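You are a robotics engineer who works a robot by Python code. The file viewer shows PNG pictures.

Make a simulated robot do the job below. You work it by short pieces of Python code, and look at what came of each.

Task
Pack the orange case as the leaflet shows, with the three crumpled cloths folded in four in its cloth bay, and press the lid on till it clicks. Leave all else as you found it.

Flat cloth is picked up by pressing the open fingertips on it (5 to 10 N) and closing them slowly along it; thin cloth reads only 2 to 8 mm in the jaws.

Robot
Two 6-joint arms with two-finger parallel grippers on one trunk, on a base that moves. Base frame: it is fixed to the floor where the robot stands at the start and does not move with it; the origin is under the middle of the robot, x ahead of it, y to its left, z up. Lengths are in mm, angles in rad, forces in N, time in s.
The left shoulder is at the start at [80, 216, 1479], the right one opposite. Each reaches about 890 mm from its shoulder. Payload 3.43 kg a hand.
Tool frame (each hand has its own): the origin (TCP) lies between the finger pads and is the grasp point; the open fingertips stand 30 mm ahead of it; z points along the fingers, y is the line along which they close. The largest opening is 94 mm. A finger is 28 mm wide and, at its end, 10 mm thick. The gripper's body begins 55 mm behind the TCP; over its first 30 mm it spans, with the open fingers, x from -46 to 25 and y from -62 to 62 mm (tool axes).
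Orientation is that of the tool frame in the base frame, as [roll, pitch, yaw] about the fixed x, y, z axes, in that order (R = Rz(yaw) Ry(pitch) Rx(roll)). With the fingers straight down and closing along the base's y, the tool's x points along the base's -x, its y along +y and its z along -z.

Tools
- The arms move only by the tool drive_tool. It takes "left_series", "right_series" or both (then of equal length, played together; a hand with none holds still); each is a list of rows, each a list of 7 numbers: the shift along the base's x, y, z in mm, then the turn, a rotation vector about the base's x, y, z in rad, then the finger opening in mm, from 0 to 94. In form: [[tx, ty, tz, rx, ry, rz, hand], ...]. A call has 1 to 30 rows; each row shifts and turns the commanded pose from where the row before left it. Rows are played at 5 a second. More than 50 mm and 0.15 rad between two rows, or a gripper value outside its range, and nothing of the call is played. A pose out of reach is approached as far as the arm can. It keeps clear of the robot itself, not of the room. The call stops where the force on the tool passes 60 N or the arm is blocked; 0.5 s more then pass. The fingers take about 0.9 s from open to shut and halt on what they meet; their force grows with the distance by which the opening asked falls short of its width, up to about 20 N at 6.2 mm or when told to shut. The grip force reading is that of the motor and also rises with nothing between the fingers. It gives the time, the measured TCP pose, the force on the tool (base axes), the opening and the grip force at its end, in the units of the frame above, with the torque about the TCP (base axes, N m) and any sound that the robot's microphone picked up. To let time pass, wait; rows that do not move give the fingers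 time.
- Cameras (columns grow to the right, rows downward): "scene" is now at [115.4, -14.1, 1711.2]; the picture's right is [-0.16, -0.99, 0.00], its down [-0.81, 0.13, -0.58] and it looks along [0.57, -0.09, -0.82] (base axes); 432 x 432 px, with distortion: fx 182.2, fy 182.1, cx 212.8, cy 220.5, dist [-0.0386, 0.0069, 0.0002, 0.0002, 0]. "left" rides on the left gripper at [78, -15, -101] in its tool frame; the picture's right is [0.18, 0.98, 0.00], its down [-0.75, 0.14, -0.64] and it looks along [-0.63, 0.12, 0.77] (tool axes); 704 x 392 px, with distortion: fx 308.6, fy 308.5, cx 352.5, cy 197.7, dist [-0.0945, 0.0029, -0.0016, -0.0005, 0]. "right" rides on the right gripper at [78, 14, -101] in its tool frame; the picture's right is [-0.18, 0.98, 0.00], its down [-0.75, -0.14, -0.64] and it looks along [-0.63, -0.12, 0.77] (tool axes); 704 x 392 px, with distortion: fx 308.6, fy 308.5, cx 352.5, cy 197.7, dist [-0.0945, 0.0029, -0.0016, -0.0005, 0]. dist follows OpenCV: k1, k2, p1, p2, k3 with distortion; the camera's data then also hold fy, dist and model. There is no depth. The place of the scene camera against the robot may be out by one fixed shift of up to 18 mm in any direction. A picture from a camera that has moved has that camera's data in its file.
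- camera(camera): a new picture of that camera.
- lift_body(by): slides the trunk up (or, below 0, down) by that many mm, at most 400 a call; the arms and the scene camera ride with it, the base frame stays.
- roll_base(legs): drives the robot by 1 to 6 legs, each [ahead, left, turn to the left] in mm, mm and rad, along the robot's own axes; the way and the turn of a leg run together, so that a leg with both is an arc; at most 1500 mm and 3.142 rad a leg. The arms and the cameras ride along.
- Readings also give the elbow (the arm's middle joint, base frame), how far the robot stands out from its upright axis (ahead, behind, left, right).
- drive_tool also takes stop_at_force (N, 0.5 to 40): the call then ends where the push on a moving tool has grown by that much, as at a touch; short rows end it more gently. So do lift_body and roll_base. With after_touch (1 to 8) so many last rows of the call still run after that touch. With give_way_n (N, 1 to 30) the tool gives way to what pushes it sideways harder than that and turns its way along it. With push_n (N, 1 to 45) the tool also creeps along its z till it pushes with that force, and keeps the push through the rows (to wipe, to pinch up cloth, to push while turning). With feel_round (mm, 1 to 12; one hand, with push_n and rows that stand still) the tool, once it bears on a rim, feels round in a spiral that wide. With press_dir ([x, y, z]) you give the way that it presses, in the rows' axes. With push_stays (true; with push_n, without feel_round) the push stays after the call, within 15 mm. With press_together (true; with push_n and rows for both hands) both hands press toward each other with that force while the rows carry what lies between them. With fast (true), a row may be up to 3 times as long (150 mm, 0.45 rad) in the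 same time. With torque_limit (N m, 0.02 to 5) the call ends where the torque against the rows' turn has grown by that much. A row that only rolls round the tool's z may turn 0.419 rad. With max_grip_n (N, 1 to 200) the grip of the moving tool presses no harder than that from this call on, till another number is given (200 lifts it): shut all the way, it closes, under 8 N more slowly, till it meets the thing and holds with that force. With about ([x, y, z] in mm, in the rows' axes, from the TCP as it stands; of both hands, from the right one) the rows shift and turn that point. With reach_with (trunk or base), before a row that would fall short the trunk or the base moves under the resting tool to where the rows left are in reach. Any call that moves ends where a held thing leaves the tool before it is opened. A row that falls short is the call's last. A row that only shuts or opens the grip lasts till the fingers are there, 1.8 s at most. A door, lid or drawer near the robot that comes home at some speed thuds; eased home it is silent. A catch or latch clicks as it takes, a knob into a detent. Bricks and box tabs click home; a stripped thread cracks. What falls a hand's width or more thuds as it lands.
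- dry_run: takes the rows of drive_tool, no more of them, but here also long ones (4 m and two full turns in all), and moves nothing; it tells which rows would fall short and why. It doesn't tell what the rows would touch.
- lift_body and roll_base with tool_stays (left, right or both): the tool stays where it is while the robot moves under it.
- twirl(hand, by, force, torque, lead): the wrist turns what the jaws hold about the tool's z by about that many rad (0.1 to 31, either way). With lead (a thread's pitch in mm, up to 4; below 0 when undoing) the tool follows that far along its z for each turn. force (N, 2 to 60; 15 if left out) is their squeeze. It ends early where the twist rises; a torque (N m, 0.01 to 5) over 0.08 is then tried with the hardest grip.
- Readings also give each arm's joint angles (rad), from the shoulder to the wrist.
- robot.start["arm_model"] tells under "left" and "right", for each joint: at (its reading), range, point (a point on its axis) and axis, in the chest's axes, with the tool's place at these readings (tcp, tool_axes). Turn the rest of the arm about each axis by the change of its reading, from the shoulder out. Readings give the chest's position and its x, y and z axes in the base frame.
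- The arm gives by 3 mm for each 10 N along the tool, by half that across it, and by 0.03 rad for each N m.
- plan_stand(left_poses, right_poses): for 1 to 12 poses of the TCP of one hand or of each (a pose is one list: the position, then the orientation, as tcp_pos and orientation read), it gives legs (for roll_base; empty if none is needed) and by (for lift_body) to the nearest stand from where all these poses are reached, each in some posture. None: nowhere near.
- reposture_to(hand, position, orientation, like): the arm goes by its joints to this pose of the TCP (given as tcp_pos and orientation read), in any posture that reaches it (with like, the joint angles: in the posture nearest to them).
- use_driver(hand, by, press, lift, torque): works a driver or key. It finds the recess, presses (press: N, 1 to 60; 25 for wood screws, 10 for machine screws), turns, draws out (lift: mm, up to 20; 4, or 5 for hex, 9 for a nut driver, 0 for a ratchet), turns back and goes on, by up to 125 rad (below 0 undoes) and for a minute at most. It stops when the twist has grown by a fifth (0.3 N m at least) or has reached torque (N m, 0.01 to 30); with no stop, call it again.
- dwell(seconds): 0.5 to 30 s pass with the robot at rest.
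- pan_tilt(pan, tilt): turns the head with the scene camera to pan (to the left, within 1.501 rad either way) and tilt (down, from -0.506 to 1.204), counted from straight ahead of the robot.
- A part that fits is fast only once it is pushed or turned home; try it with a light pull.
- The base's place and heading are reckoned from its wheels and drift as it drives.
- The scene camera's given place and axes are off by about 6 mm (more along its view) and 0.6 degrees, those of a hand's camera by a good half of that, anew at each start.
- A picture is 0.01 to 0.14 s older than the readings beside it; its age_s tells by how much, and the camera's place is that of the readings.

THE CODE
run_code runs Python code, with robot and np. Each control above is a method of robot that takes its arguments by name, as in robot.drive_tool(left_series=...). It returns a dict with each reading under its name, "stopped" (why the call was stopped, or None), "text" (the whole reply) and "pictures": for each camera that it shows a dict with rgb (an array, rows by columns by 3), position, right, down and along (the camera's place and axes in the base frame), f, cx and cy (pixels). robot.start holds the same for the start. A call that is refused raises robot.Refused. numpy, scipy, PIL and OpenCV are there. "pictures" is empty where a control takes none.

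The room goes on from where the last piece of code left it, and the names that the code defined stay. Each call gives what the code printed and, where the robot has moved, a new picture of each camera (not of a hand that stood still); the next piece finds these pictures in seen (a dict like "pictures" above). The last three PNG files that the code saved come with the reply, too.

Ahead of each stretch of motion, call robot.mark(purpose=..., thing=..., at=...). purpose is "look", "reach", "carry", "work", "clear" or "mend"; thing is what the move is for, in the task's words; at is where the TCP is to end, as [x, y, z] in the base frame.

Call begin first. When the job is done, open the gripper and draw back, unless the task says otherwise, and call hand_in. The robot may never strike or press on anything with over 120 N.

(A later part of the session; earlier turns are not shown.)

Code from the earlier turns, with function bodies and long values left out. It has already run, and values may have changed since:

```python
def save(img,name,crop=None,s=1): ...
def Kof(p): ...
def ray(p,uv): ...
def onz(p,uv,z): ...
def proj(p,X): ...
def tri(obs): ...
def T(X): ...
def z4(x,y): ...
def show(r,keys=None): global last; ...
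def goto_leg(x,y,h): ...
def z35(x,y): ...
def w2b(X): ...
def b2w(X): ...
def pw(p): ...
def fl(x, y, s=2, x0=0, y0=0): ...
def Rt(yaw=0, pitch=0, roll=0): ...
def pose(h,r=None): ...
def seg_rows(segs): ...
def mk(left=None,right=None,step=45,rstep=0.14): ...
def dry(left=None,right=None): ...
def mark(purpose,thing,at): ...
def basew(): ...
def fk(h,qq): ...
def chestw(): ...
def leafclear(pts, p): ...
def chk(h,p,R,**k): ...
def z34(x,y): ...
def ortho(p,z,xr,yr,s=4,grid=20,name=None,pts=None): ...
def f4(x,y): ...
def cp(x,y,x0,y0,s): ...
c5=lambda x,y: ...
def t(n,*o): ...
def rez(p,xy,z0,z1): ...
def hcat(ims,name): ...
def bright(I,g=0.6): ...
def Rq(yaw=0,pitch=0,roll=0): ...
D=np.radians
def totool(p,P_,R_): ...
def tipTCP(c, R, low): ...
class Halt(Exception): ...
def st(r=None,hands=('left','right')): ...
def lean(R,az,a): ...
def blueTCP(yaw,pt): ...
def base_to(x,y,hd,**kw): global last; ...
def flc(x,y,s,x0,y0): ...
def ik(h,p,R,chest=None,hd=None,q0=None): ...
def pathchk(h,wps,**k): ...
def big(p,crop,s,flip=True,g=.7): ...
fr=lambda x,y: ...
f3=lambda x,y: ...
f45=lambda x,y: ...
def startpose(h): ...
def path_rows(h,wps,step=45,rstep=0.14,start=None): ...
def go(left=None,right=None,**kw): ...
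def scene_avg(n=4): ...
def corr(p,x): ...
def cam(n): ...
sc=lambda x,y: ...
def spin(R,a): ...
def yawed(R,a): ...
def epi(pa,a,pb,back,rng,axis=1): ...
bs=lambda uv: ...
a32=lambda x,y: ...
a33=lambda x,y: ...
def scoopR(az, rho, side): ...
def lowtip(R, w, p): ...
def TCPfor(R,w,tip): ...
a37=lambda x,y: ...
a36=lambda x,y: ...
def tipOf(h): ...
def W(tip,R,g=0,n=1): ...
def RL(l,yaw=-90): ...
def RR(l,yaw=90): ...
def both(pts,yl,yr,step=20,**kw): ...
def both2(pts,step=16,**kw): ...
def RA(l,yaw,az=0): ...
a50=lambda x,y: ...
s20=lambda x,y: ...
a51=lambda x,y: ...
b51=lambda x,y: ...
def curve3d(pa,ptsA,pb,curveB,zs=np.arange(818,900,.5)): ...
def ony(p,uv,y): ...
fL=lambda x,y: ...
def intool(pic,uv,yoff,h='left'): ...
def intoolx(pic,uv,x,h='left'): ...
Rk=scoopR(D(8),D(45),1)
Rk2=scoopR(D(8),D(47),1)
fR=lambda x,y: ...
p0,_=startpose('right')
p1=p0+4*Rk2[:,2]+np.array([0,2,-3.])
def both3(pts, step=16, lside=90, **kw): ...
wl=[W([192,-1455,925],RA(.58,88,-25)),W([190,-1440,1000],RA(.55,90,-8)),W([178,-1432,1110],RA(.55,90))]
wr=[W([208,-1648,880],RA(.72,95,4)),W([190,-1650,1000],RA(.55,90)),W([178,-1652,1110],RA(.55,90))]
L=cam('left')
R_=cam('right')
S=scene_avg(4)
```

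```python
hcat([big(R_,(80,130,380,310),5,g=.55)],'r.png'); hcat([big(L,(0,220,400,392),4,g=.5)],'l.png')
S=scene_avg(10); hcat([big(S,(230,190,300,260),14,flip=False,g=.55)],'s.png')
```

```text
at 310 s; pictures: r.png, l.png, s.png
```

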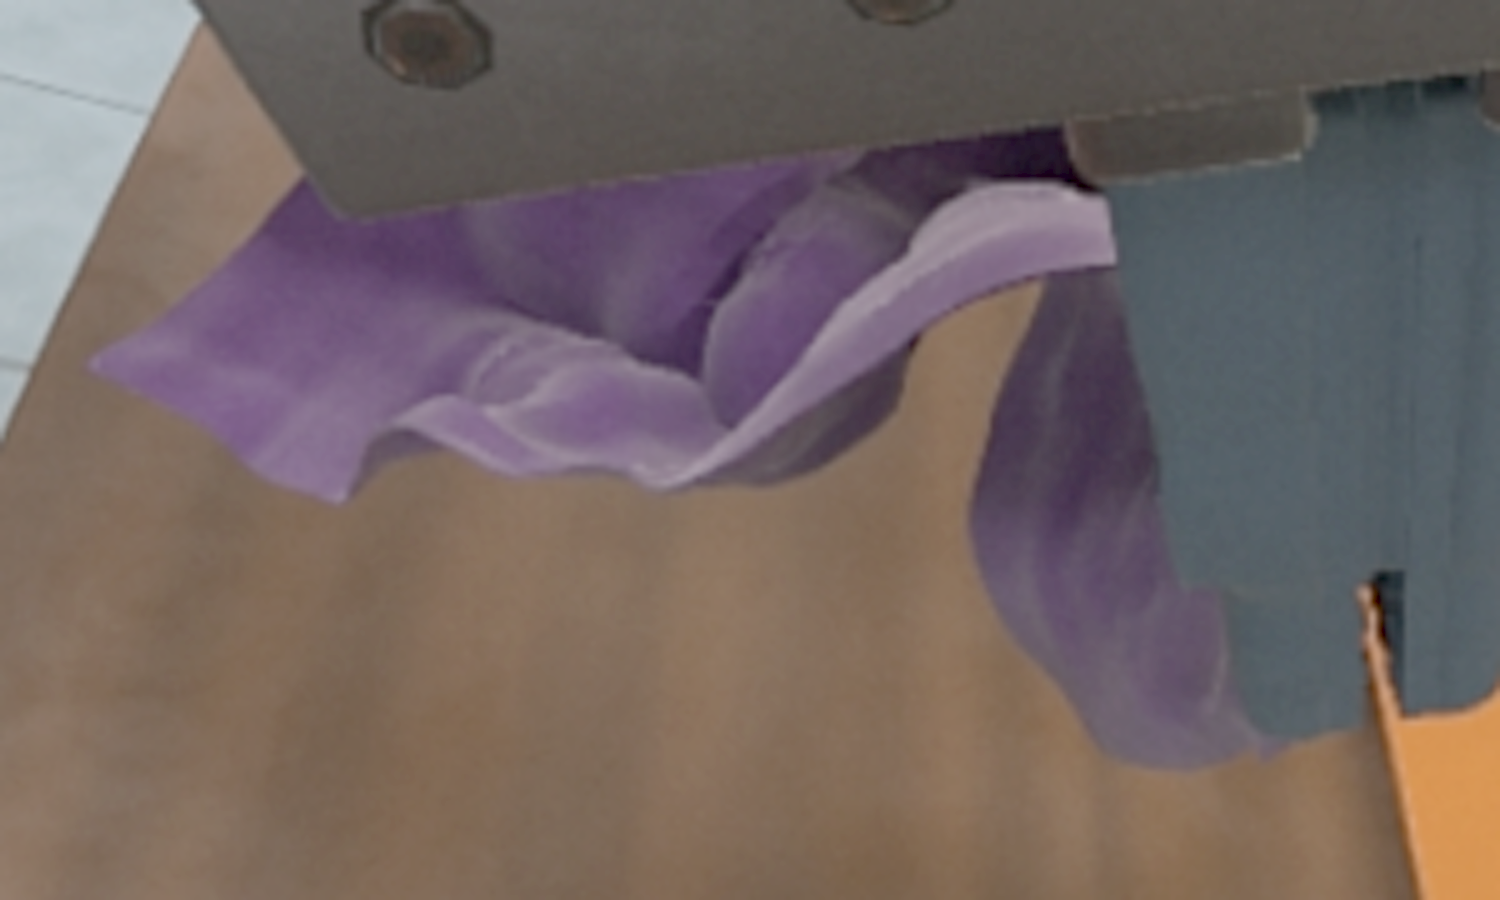

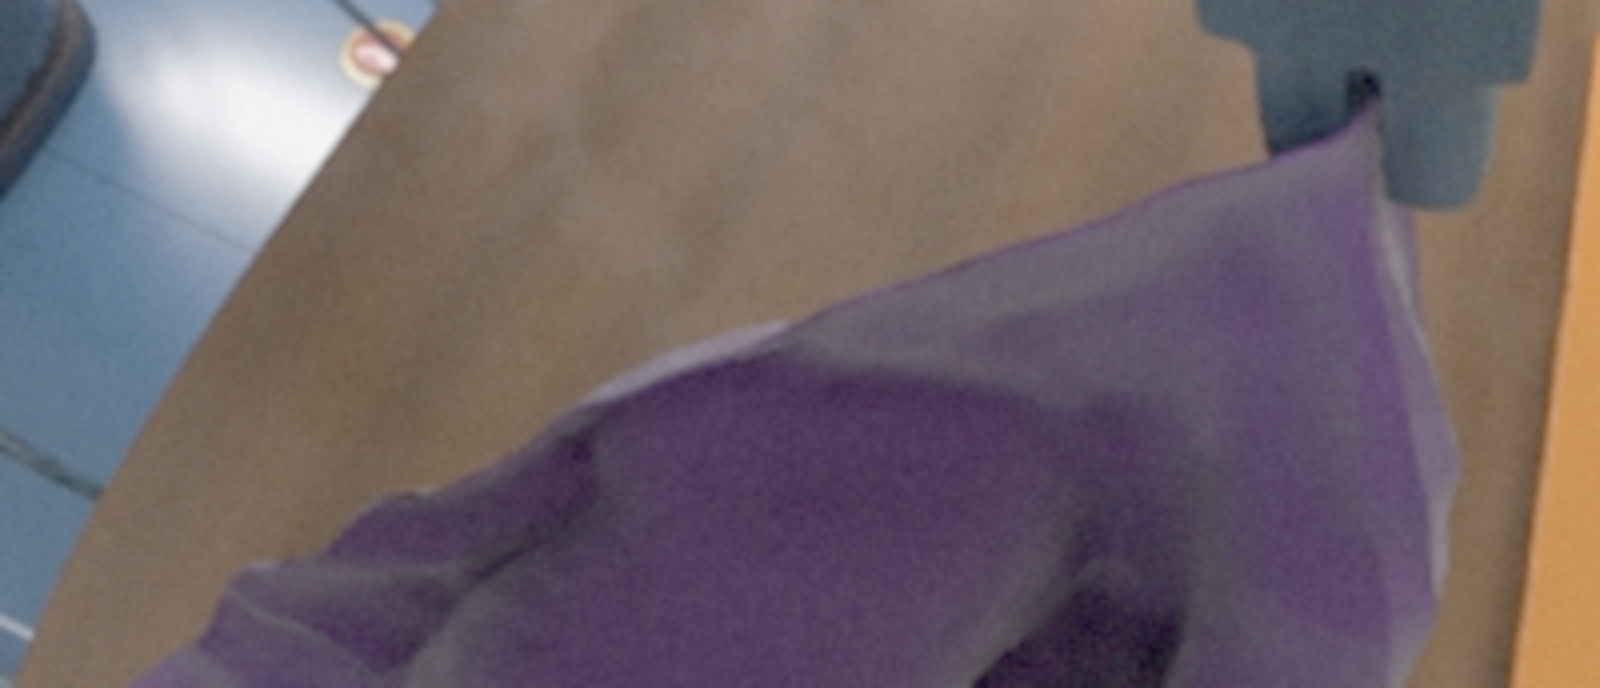

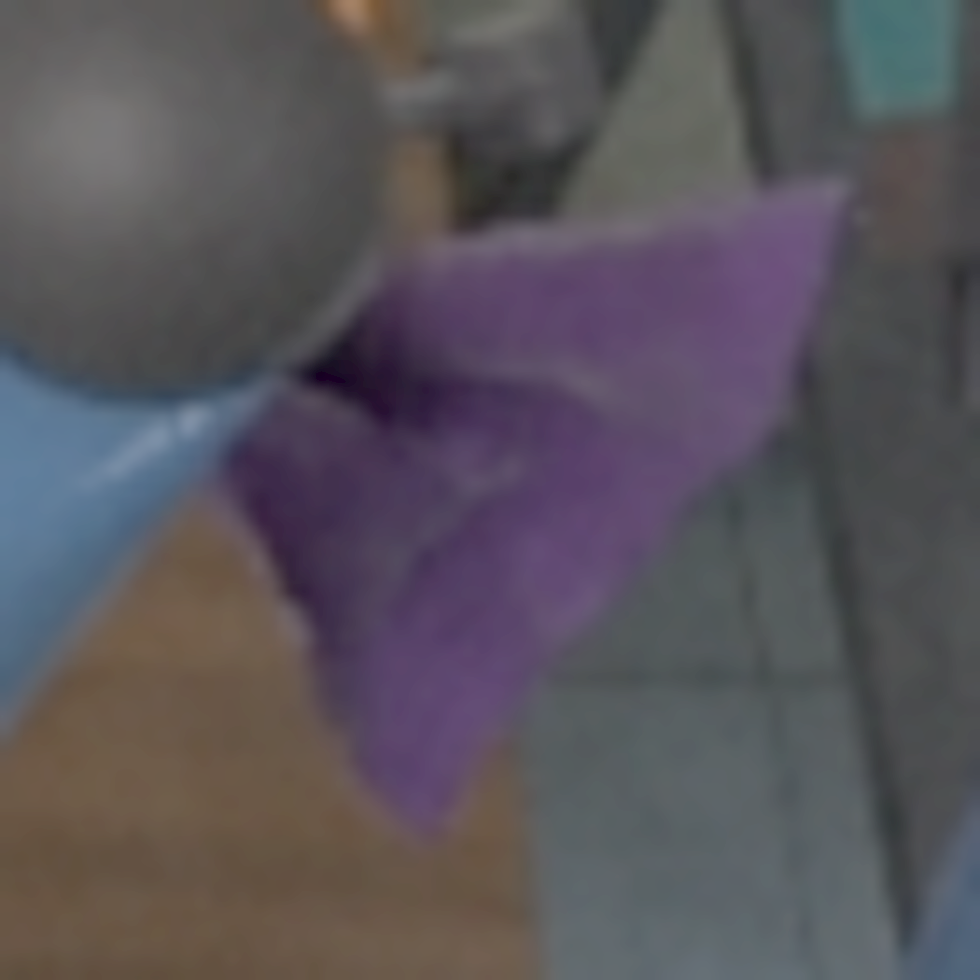

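```python
fR=lambda x,y: fl(x,y,5,80,130); fS=lambda x,y: cp(x,y,230,190,14)
C1=t('C1',(R_,fR(92,368)),(S,fS(428,842)))
print(tipOf('left'),tipOf('right'),np.linalg.norm(C1-tipOf('left')),np.linalg.norm(C1-tipOf('right')))
for z in (830,850,870,890,910): print(np.round(onz(R_,fR(1270,755),z)))
```

```text
C1 [   47.1 -1553.4   970.7] [1.8 1.8]
[  178.8 -1432.6  1110. ] [  178.5 -1652.3  1110.5] 226.6835067871062 215.89065326220302
[  348. -1523.   830.]
[  335. -1534.   850.]
[  322. -1544.   870.]
[  309. -1555.   890.]
[  296. -1566.   910.]
at 310 s; pictures: none, as the robot has not moved
```

```python
c=np.array([290,-1522.]); u=np.array([np.cos(D(-40)),np.sin(D(-40))])
def hh(s,z,l=.5,c=c,u=u):
    return W([*(c-s*u),z],RA(l,95,0)),W([*(c+s*u),z],RA(l,130,45))
a1=(W([190,-1432,1065],RA(.52,92)),W([285,-1632,1065],RA(.52,110,22)))
a2=hh(112,1000); a3=hh(130,945); a4=hh(150,900,.6)
wl=[a[0] for a in (a1,a2,a3,a4)]; wr=[a[1] for a in (a1,a2,a3,a4)]
pathchk('left',wl); pathchk('right',wr)
mark('mend','purple cloth',wr[-1][0])
go(left=wl[:3],right=wr[:3],step=22)
L=cam('left'); R_=cam('right'); S=scene_avg(6)
bright(ortho(S,830,(80,480),(-1750,-1330),s=2.2,grid=50),.6).save('o.png')
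```

```text
left [  175.1 -1432.   1091. ] maxerr 0.0 leaf 619 elbowz 1091 [-0.8, 0.2, 0.0, 2.07, -0.38, -1.88, 2.22]
left [  189.8 -1450.   1026.3] maxerr 0.0 leaf 617 elbowz 1089 [-0.8, 0.18, 0.0, 1.88, -0.35, -1.69, 2.35]
left [  176.  -1438.4   971.3] maxerr 0.0 leaf 607 elbowz 1081 [-0.81, 0.09, 0.0, 1.81, -0.35, -1.55, 2.41]
left [  158.2 -1425.6   924.8] maxerr 0.0 leaf 598 elbowz 1076 [-0.85, -0.02, 0.0, 1.76, -0.45, -1.35, 2.52]
right [  271.2 -1637.6  1091. ] maxerr 0.0 leaf 923 elbowz 1079 [0.22, 0.2, 0.0, 2.08, 0.3, -1.83, -2.0]
right [  365.6 -1604.2  1026.3] maxerr 0.0 leaf 898 elbowz 1098 [0.17, 0.42, 0.0, 1.54, 0.4, -1.64, -2.34]
right [  379.4 -1615.7   971.3] maxerr 0.0 leaf 906 elbowz 1123 [0.18, 0.43, 0.0, 1.33, 0.41, -1.48, -2.43]
right [  392.9 -1630.4   924.8] maxerr 0.0 leaf 926 elbowz 1127 [0.24, 0.46, 0.0, 1.11, 0.53, -1.27, -2.58]
  left [  175.4 -1437.9   971.3] ypr [ 94.5  -2.1 -28.9] F [-0.9  0.1  0.9] w 1.8 gf 19.6
  right [  379.  -1616.1   971.3] ypr [130.3   2.3 -28.4] F [-2.   0.9  0.7] w 1.8 gf 20.3
at 314 s; pictures: scene, right, left, o.png
```

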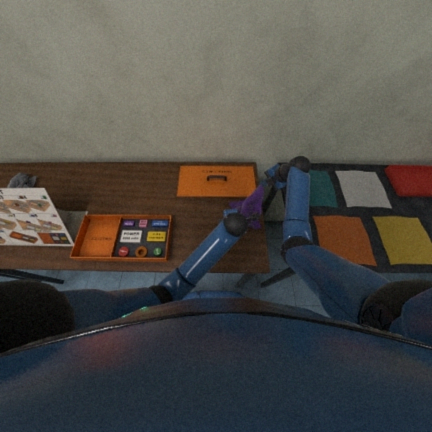

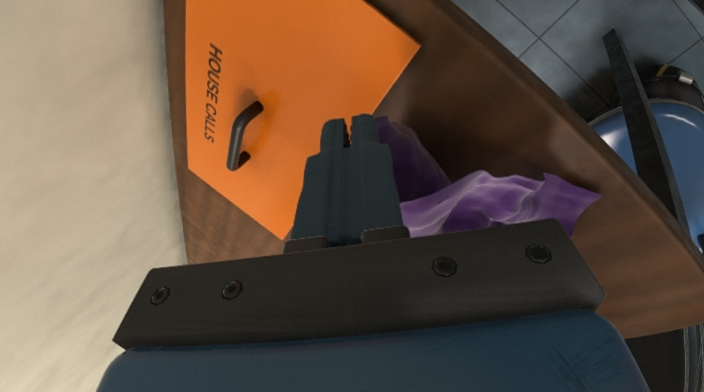

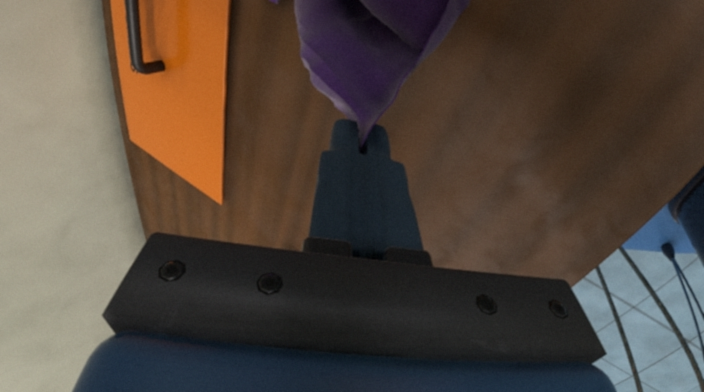

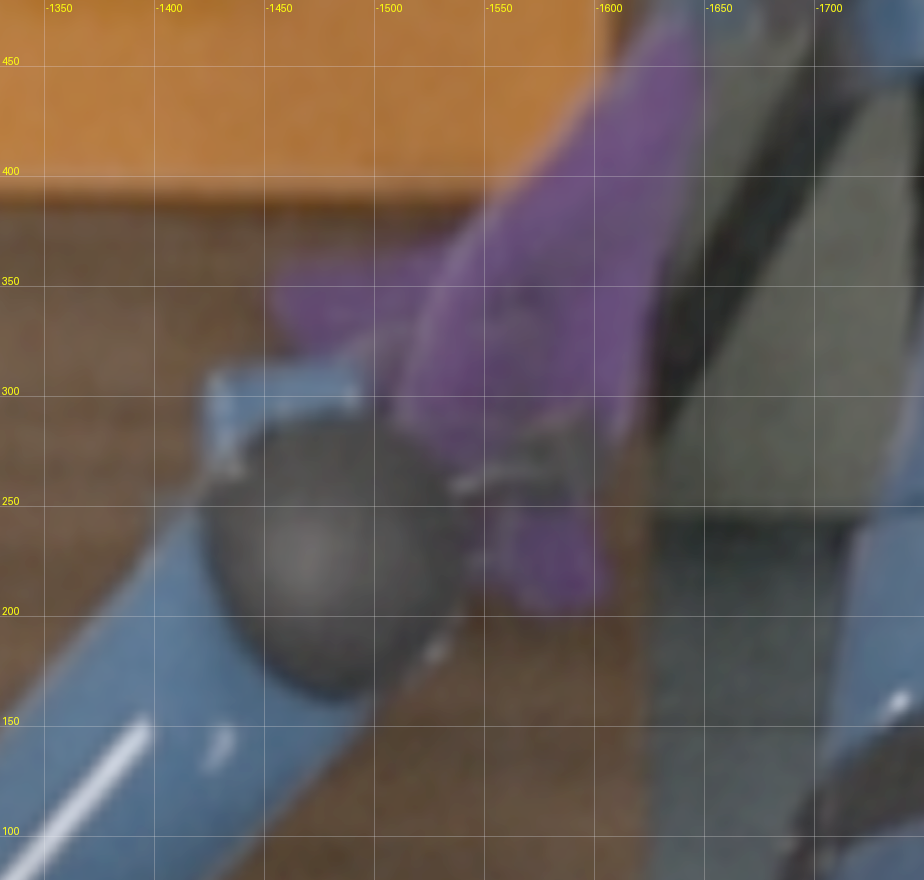

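```python
hcat([big(R_,(80,130,380,310),5,g=.55)],'r.png')
for z in (822,835,850,865): print(np.round(onz(R_,(601,194),z)), np.round(onz(R_,(546,173),z)))
```

```text
[  216. -1614.   822.] [  258. -1596.   822.]
[  226. -1620.   835.] [  265. -1603.   835.]
[  237. -1627.   850.] [  274. -1611.   850.]
[  248. -1634.   865.] [  282. -1619.   865.]
at 314 s; pictures: r.png
```

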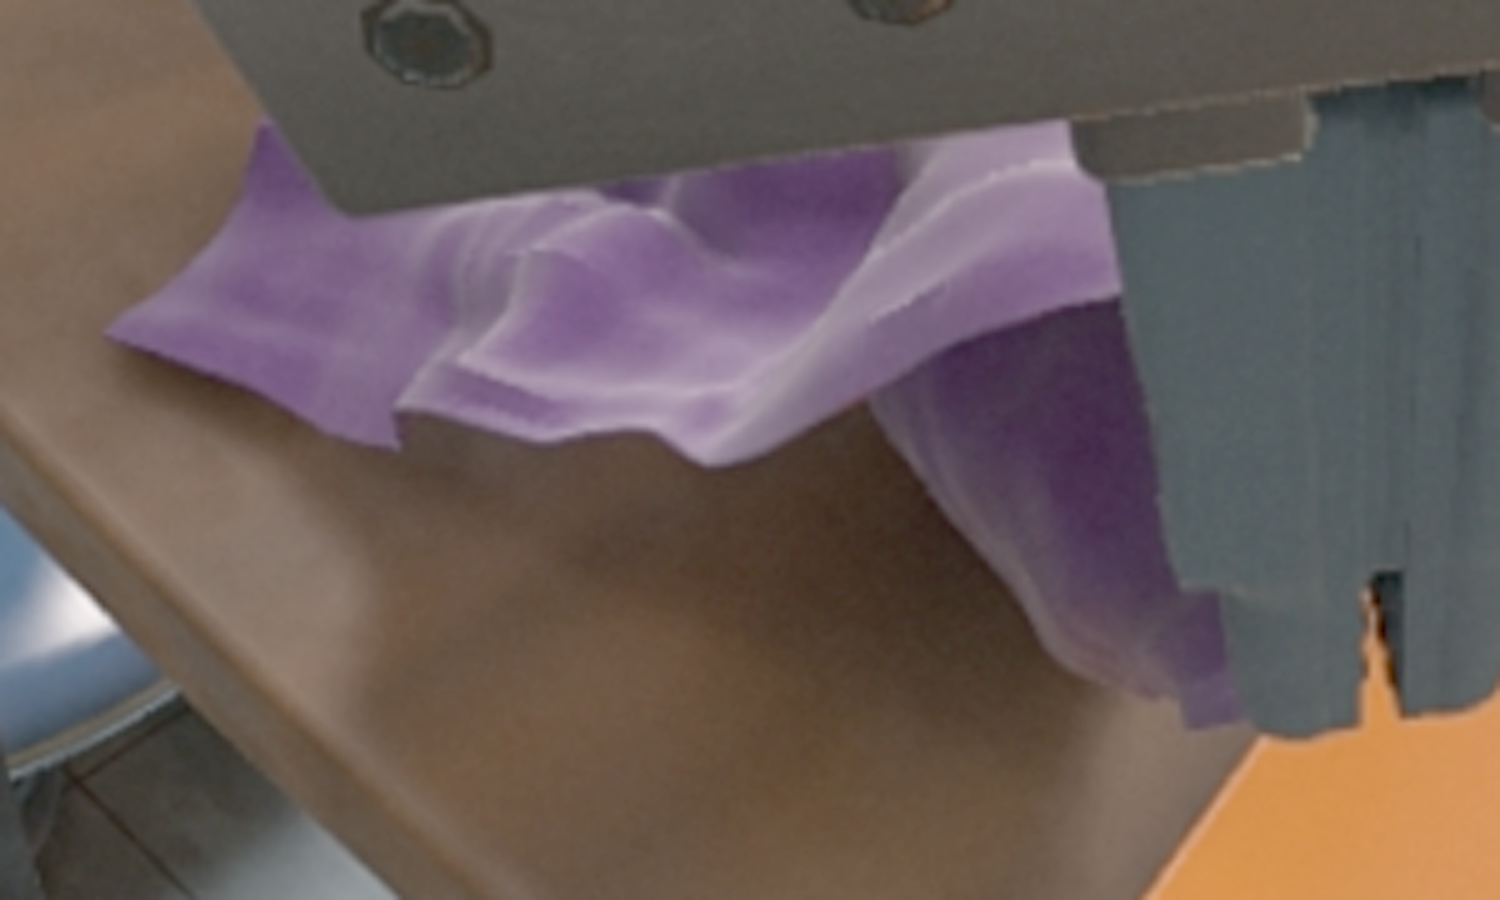

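```python
c2=np.array([285,-1545.])
b1=hh(132,945,.5,c=np.array([288,-1540.])); b2=hh(138,905,.55,c=c2); b3=hh(142,880,.6,c=c2)
go(left=[b[0] for b in (b1,b2,b3)],right=[b[1] for b in (b1,b2,b3)],step=14)
L=cam('left'); R_=cam('right'); S=scene_avg(6)
bright(ortho(S,830,(80,480),(-1750,-1330),s=2.2,grid=50),.6).save('o.png')
hcat([big(R_,(0,100,420,340),3.5,g=.55)],'r.png')
```

```text
left [  159.6 -1454.2   905.4] ypr [ 94.1  -2.8 -34.2] F [-1.2  1.2 -0.3] w 1.8 gf 19.9
  right [  381.8 -1648.3   904.7] ypr [131.1   2.8 -34.5] F [-2.5  0.   3.4] w 1.8 gf 19.9
at 316 s; pictures: scene, right, left, o.png, r.png
```

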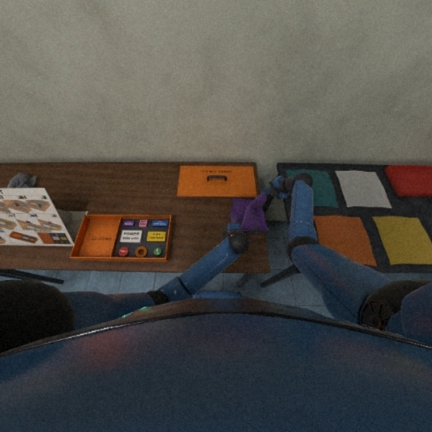

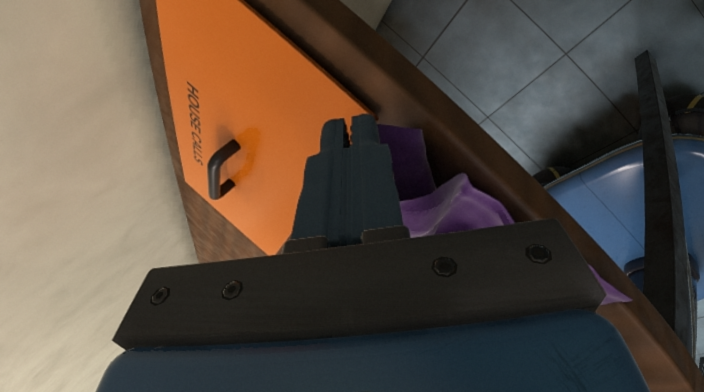

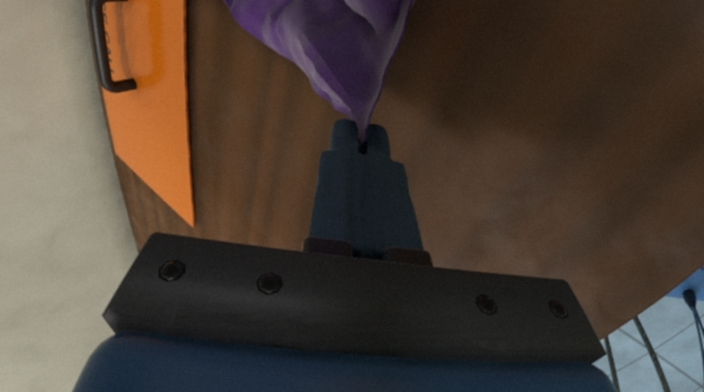

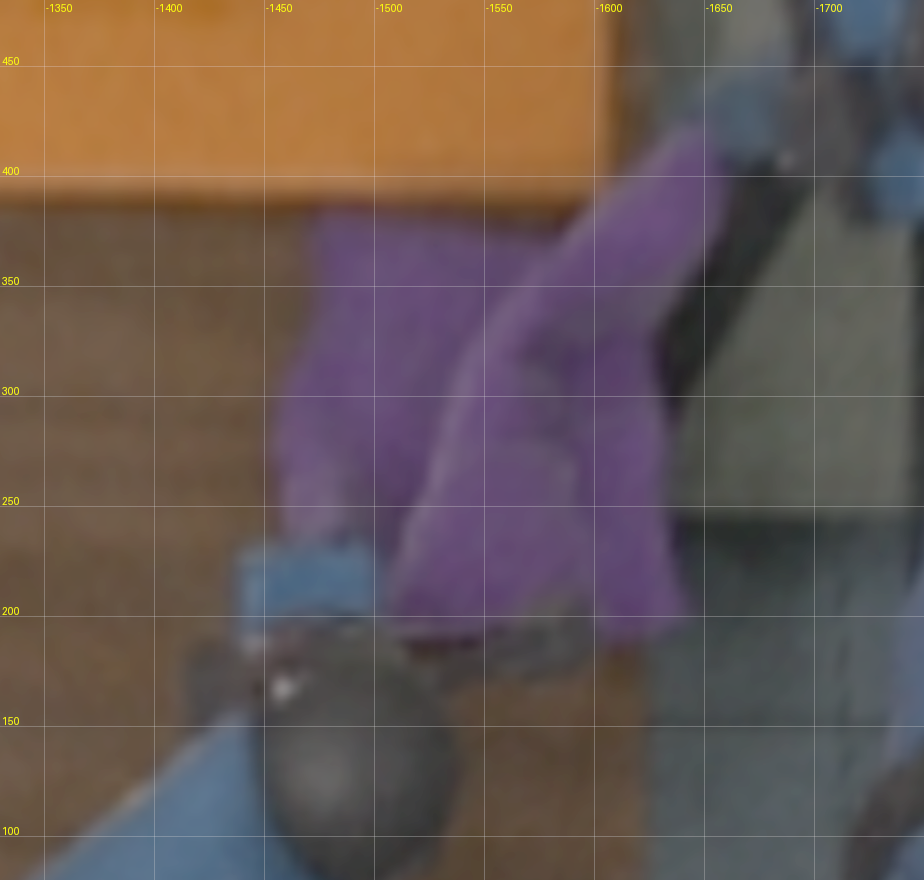

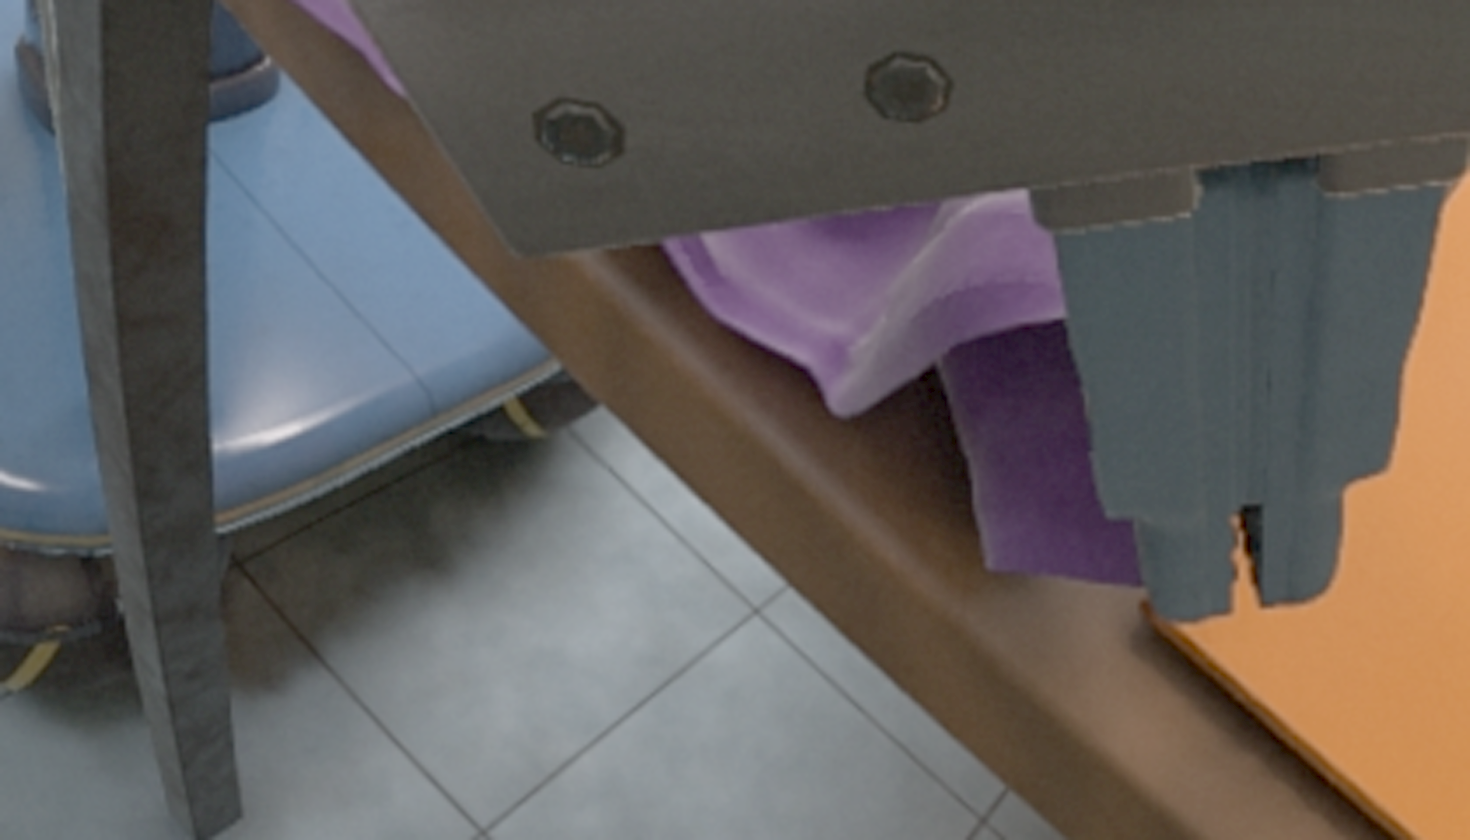

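```python
Rr0=RA(.6,130,45)
mark('mend','purple cloth',TCPfor(Rk,38,[178,-1662,815]))
go(right=[W([382,-1618,858],Rr0,0),W([382,-1618,858],Rr0,24,3)],step=18,quiet=True)
wr=[W([368,-1640,890],Rr0,30),W([270,-1690,890],RA(.6,110,22),36),(TCPfor(Rk,38,[175,-1672,840]),Rk,38)]
go(right=wr,step=25)
R_=cam('right'); S=scene_avg(6)
bright(ortho(S,822,(100,420),(-1720,-1450),s=3,grid=20),.6).save('o.png')
hcat([big(R_,(170,120,530,392),3)],'r.png')
```

```text
right [  166.6 -1672.9   875.7] ypr [ 98.2  -0.  -44.5] F [0.  0.1 1.4] w 36.4 gf 0.1
at 320 s; pictures: scene, right, o.png, r.png
```

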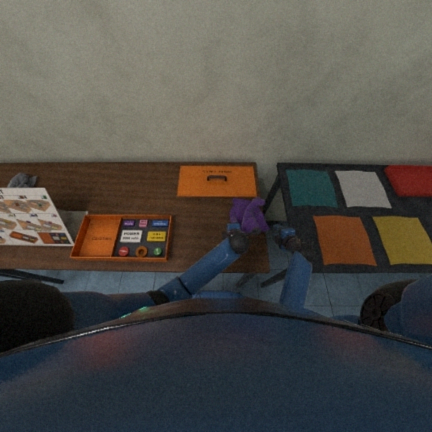

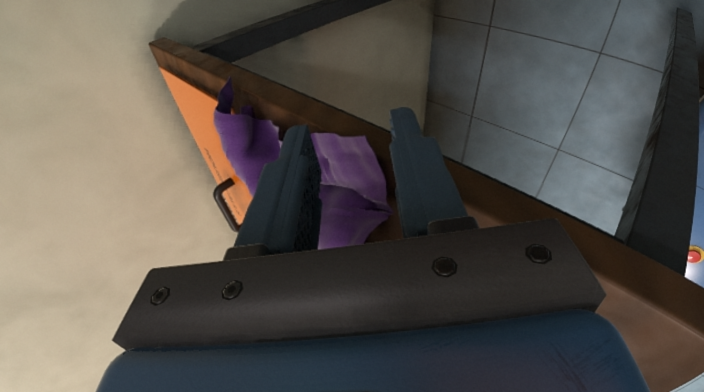

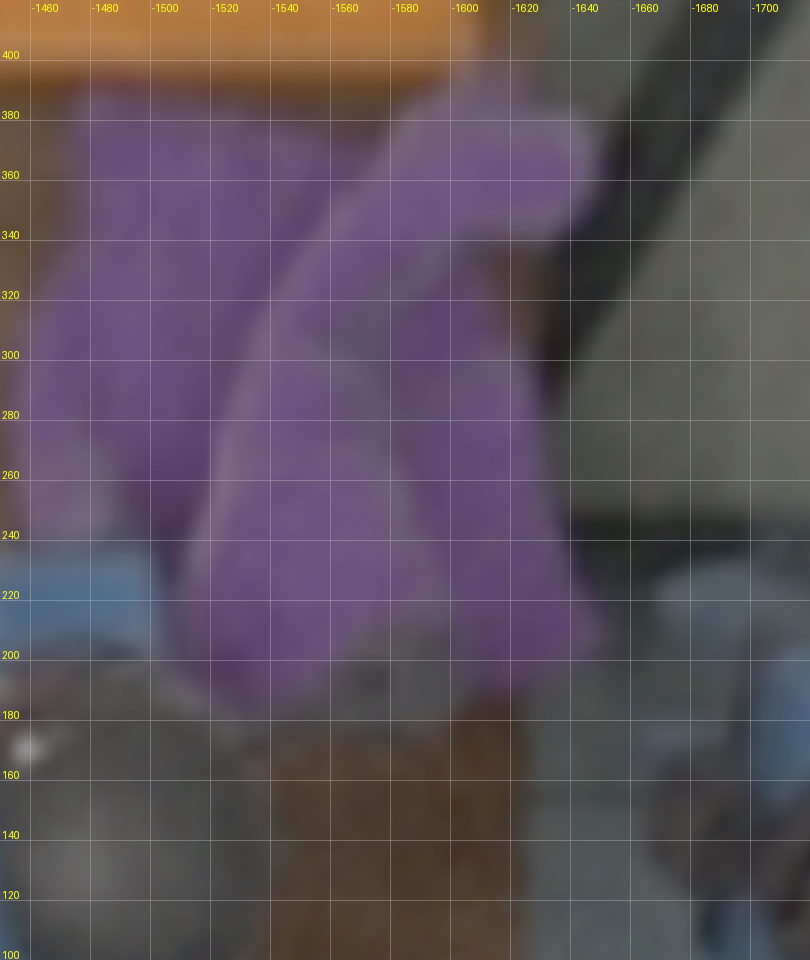

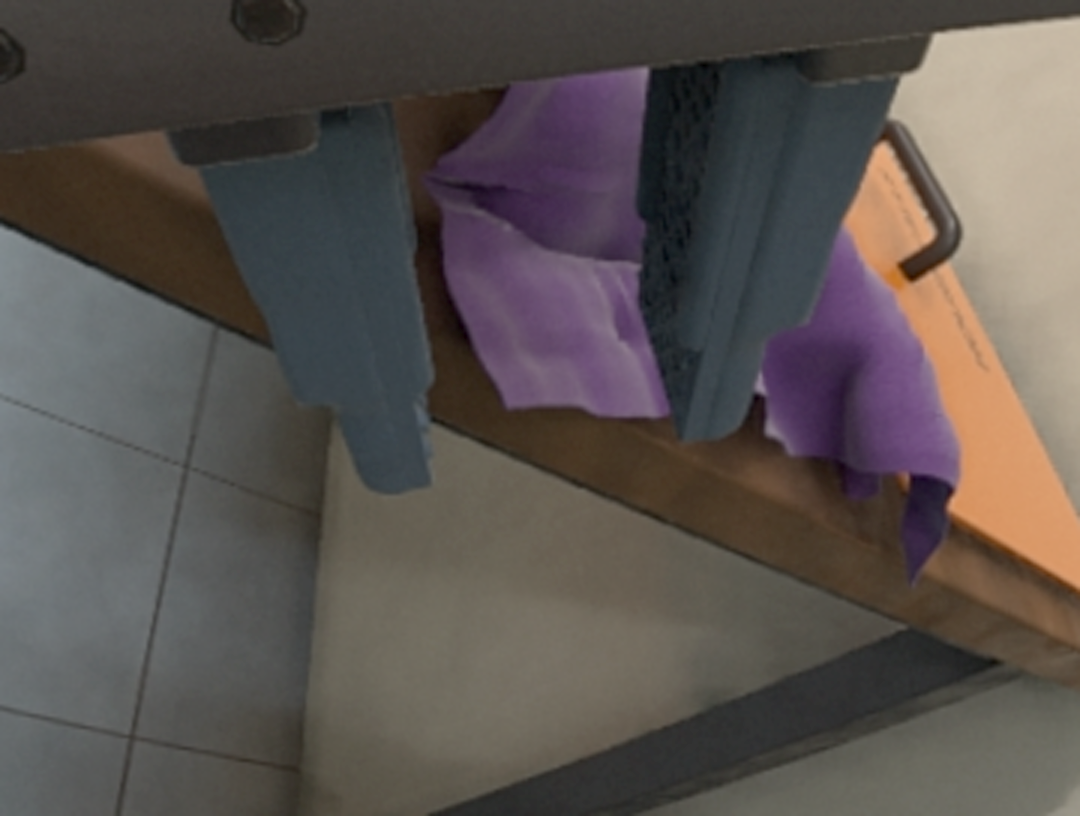

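```python
fR=lambda x,y: fl(x,y,3,170,120)
for q in [(507,408),(460,310),(445,265),(428,178),(600,415),(665,417)]: print(q,[np.round(onz(R_,fR(*q),z),0).tolist() for z in (834,828,822,816)])
for q in [(130,170),(430,315),(800,505)]: print('edge',np.round(onz(R_,fR(*q),819),1))
```

```text
(507, 408) [[200.0, -1662.0, 834.0], [205.0, -1656.0, 828.0], [211.0, -1651.0, 822.0], [217.0, -1645.0, 816.0]]
(460, 310) [[189.0, -1644.0, 834.0], [194.0, -1637.0, 828.0], [199.0, -1630.0, 822.0], [204.0, -1624.0, 816.0]]
(445, 265) [[185.0, -1634.0, 834.0], [190.0, -1627.0, 828.0], [195.0, -1619.0, 822.0], [200.0, -1612.0, 816.0]]
(428, 178) [[181.0, -1611.0, 834.0], [185.0, -1603.0, 828.0], [190.0, -1594.0, 822.0], [195.0, -1585.0, 816.0]]
(600, 415) [[227.0, -1653.0, 834.0], [234.0, -1646.0, 828.0], [241.0, -1640.0, 822.0], [249.0, -1634.0, 816.0]]
(665, 417) [[250.0, -1644.0, 834.0], [259.0, -1637.0, 828.0], [267.0, -1630.0, 822.0], [276.0, -1623.0, 816.0]]
edge [  125.8 -1635.3   819. ]
edge [  193.3 -1632.9   819. ]
edge [  331.4 -1634.    819. ]
at 320 s; pictures: none, as the robot has not moved
```

```python
Rk=scoopR(D(15),D(45),1); Rk2=scoopR(D(15),D(48),1)
mark('mend','purple cloth',TCPfor(Rk2,36,[224,-1649,822]))
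go(right=[(TCPfor(Rk,42,[188,-1662,814]),Rk,42),(TCPfor(Rk,42,[203,-1655,805]),Rk,42),(TCPfor(Rk,42,[223,-1650.5,805]),Rk,42),(TCPfor(Rk2,34,[224,-1650,821]),Rk2,34)],step=12)
R_=cam('right'); hcat([big(R_,(220,140,500,340),4)],'r.png')
```

```text
right [  214.7 -1652.6   853.7] ypr [104.9  -0.  -48.2] F [1.4 0.4 0.2] w 34.4 gf 0.1
at 323 s; pictures: scene, right, r.png
```

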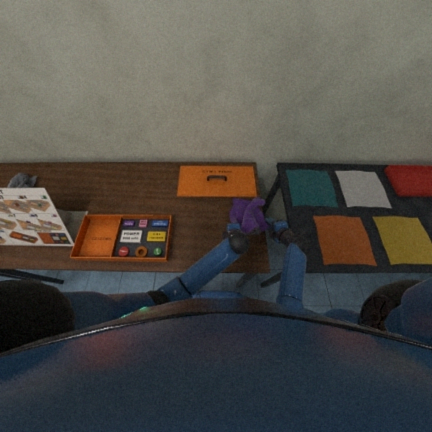

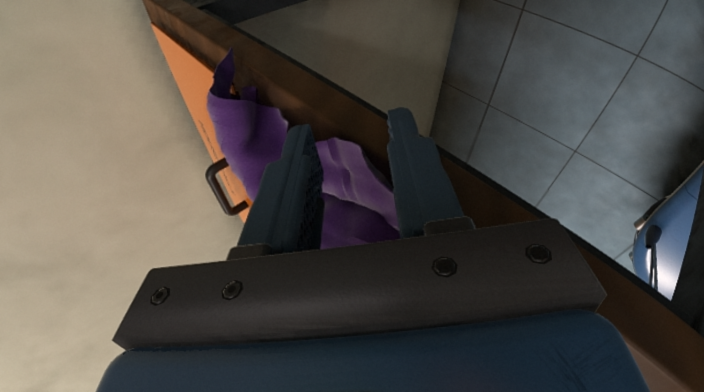

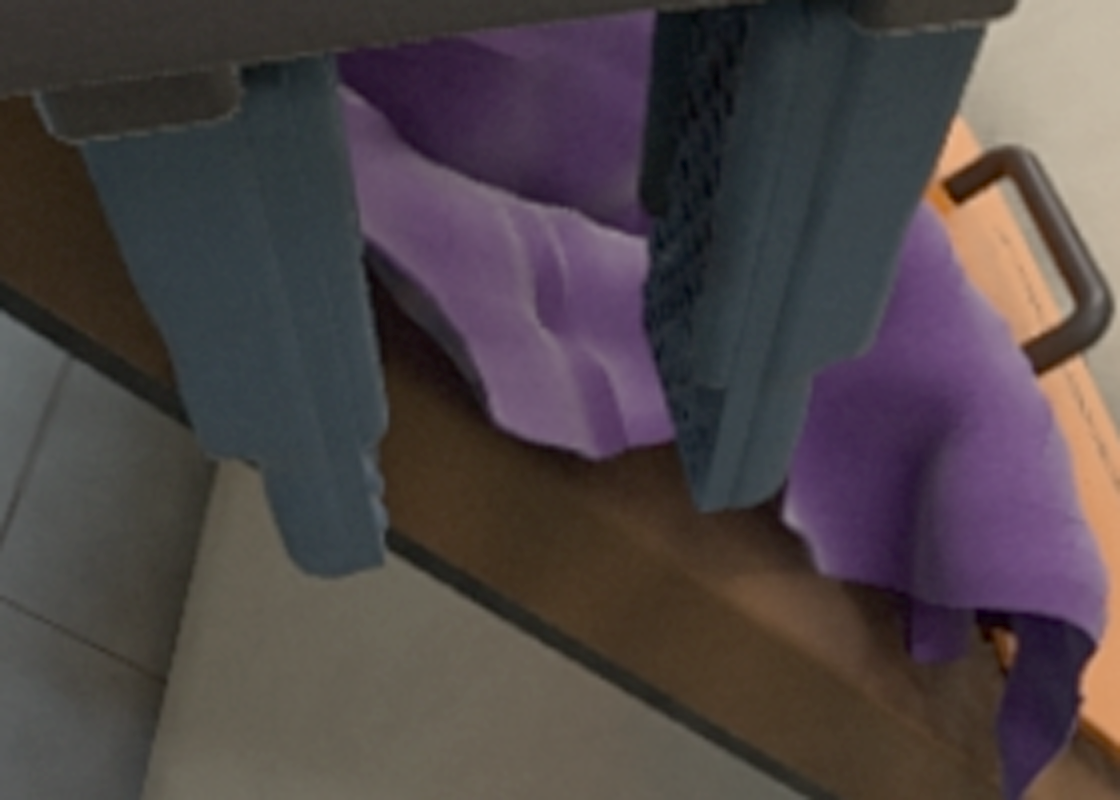

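```python
fR=lambda x,y: fl(x,y,4,220,140)
for q in [(495,425),(465,340),(420,280),(365,235),(598,460)]: print(q,[np.round(onz(R_,fR(*q),z),0).tolist() for z in (845,838,830,822)], np.round(intoolx(R_,fR(*q),0,'right')),np.round(intoolx(R_,fR(*q),-14,'right')))
S=scene_avg(6); bright(ortho(S,835,(140,320),(-1700,-1540),s=5,grid=20),.6).save('o.png')
```

```text
(495, 425) [[221.0, -1667.0, 845.0], [228.0, -1658.0, 838.0], [236.0, -1648.0, 830.0], [245.0, -1638.0, 822.0]] [ 0.  3. 34.] [-14.   1.  58.]
(465, 340) [[216.0, -1658.0, 845.0], [223.0, -1648.0, 838.0], [231.0, -1637.0, 830.0], [238.0, -1626.0, 822.0]] [ 0.  6. 14.] [-14.   4.  35.]
(420, 280) [[210.0, -1654.0, 845.0], [216.0, -1644.0, 838.0], [222.0, -1633.0, 830.0], [229.0, -1621.0, 822.0]] [ 0. 10.  2.] [-14.   9.  21.]
(365, 235) [[202.0, -1654.0, 845.0], [207.0, -1644.0, 838.0], [213.0, -1632.0, 830.0], [219.0, -1620.0, 822.0]] [ 0. 15. -6.] [-14.  15.  11.]
(598, 460) [[237.0, -1661.0, 845.0], [246.0, -1652.0, 838.0], [256.0, -1641.0, 830.0], [267.0, -1631.0, 822.0]] [  0. -11.  48.] [-14. -16.  74.]
at 323 s; pictures: o.png
```

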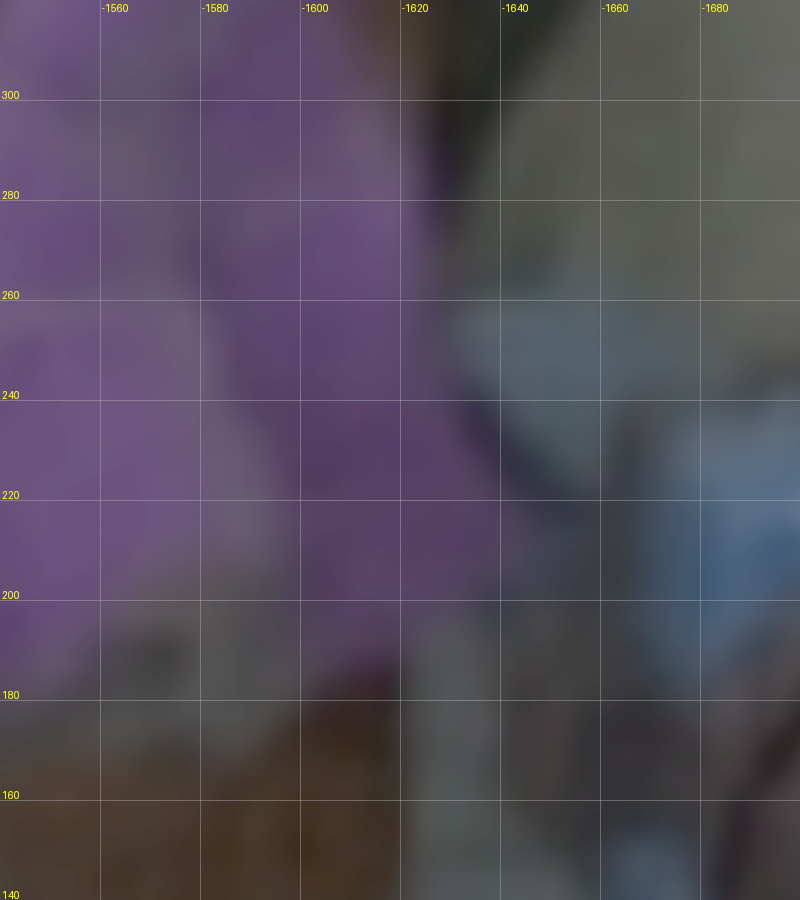

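```python
p0,_=startpose('right'); p1=p0+5*Rk2[:,2]+np.array([0,2,-1.])
go(right=[(p0+2*Rk2[:,2]+[0,0,2],Rk2,18),(p1,Rk2,0),(p1,Rk2,0,3)])
R_=cam('right'); hcat([big(R_,(220,140,500,340),4)],'r.png')
```

```text
right [  217.7 -1649.7   849.2] ypr [104.9  -0.  -48.2] F [ 0.3 -0.1  1.5] w 6.0 gf 20.3
at 324 s; pictures: scene, right, r.png
```

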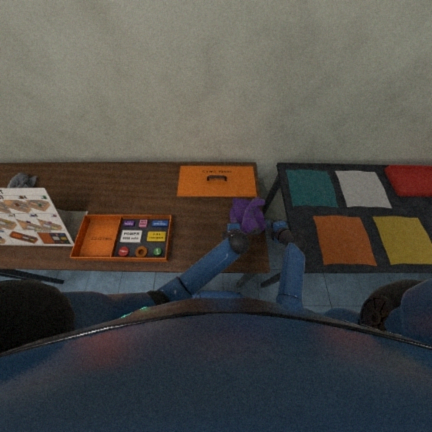

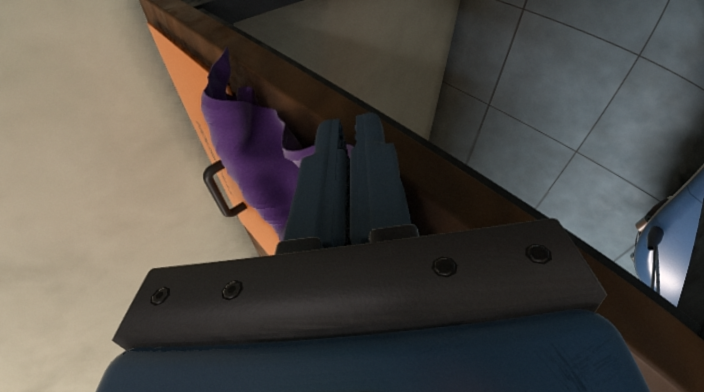

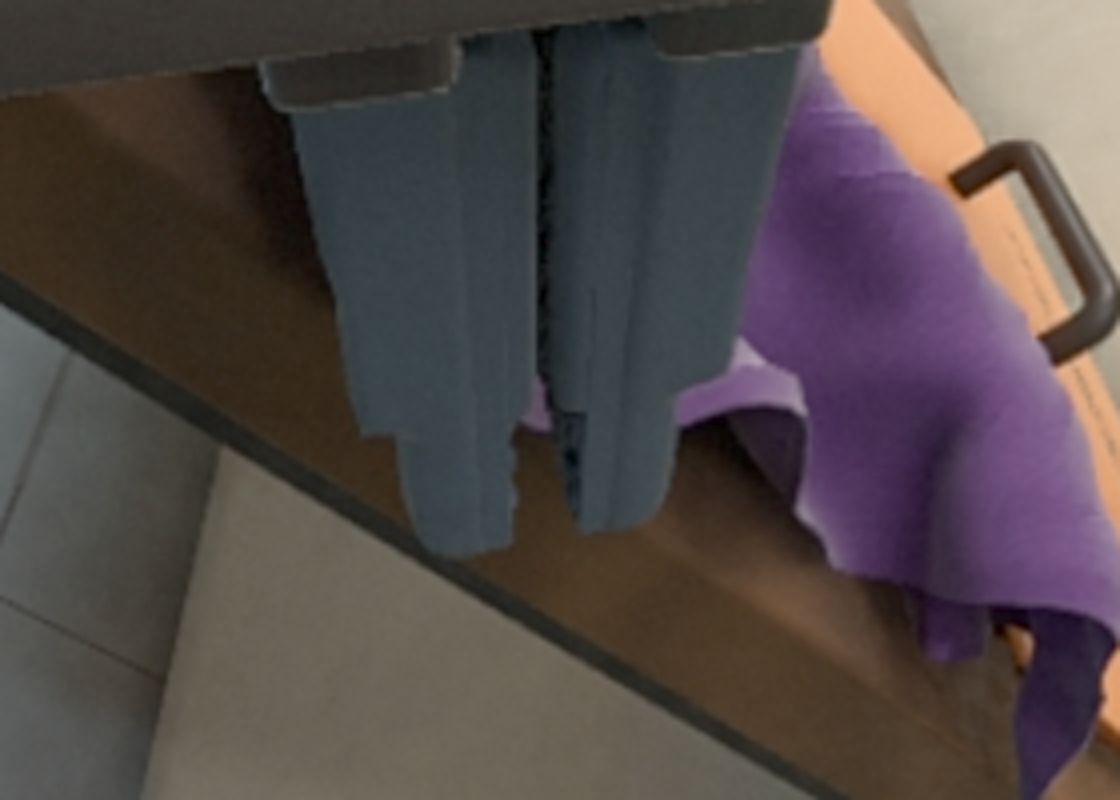

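```python
mark('work','purple cloth',[160,-1652,1135])
wl=[W([185,-1455,900],RA(.58,92)),W([190,-1448,960],RA(.55,90))]
wr=[W([228,-1648,875],RA(.75,100,10)),W([205,-1650,960],RA(.58,92,2))]
go(left=wl,right=wr,step=20)
L=cam('left'); R_=cam('right'); S=scene_avg(6)
hcat([big(S,(215,180,305,260),10,flip=False,g=.6),big(R_,(220,140,500,340),4)],'s.png')
```

```text
left [  174.1 -1447.4   985.6] ypr [ 90.    0.2 -31.6] F [-0.6  0.7 -1.2] w 1.8 gf 20.0
  right [  188.1 -1650.8   985.3] ypr [ 91.9   0.2 -32.9] F [-1.4 -1.  -0.6] w 6.0 gf 19.6
at 326 s; pictures: scene, right, left
```

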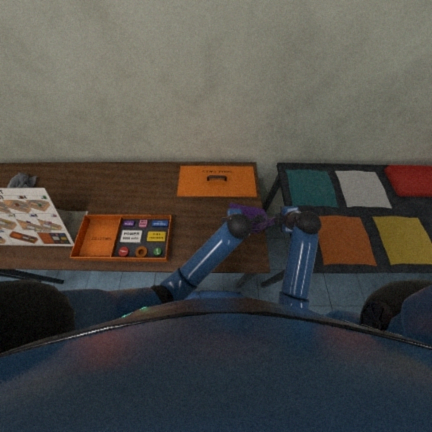

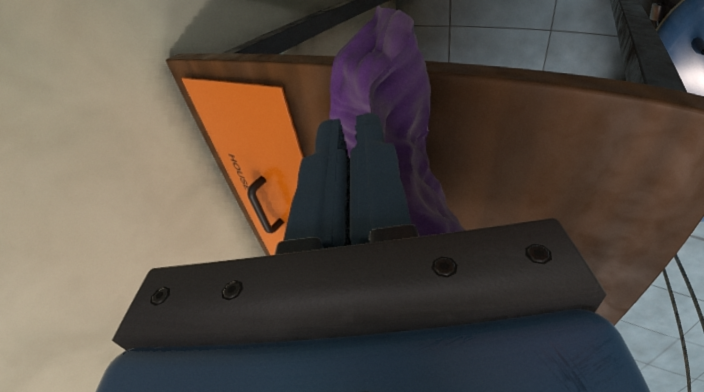

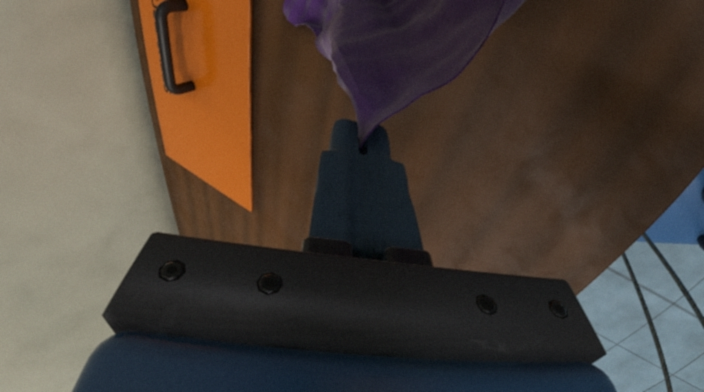

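```python
both3([(182,0,-1438,-1651,1040,.55,0),(178,0,-1432,-1652,1110,.55,0)],step=25)
L=cam('left'); R_=cam('right'); S=scene_avg(6)
hcat([big(S,(215,170,315,260),9,flip=False,g=.6),big(R_,(200,140,480,392),3.2)],'s2.png')
```

```text
left [  162.2 -1432.1  1135.3] ypr [ 90.   -0.3 -31.6] F [-0.7  0.9 -0.2] w 1.8 gf 20.3
  right [  163.1 -1651.8  1135. ] ypr [ 90.4  -0.4 -31.7] F [-0.9  0.3 -1.7] w 6.0 gf 20.3
at 331 s; pictures: scene, right, left, s2.png
```

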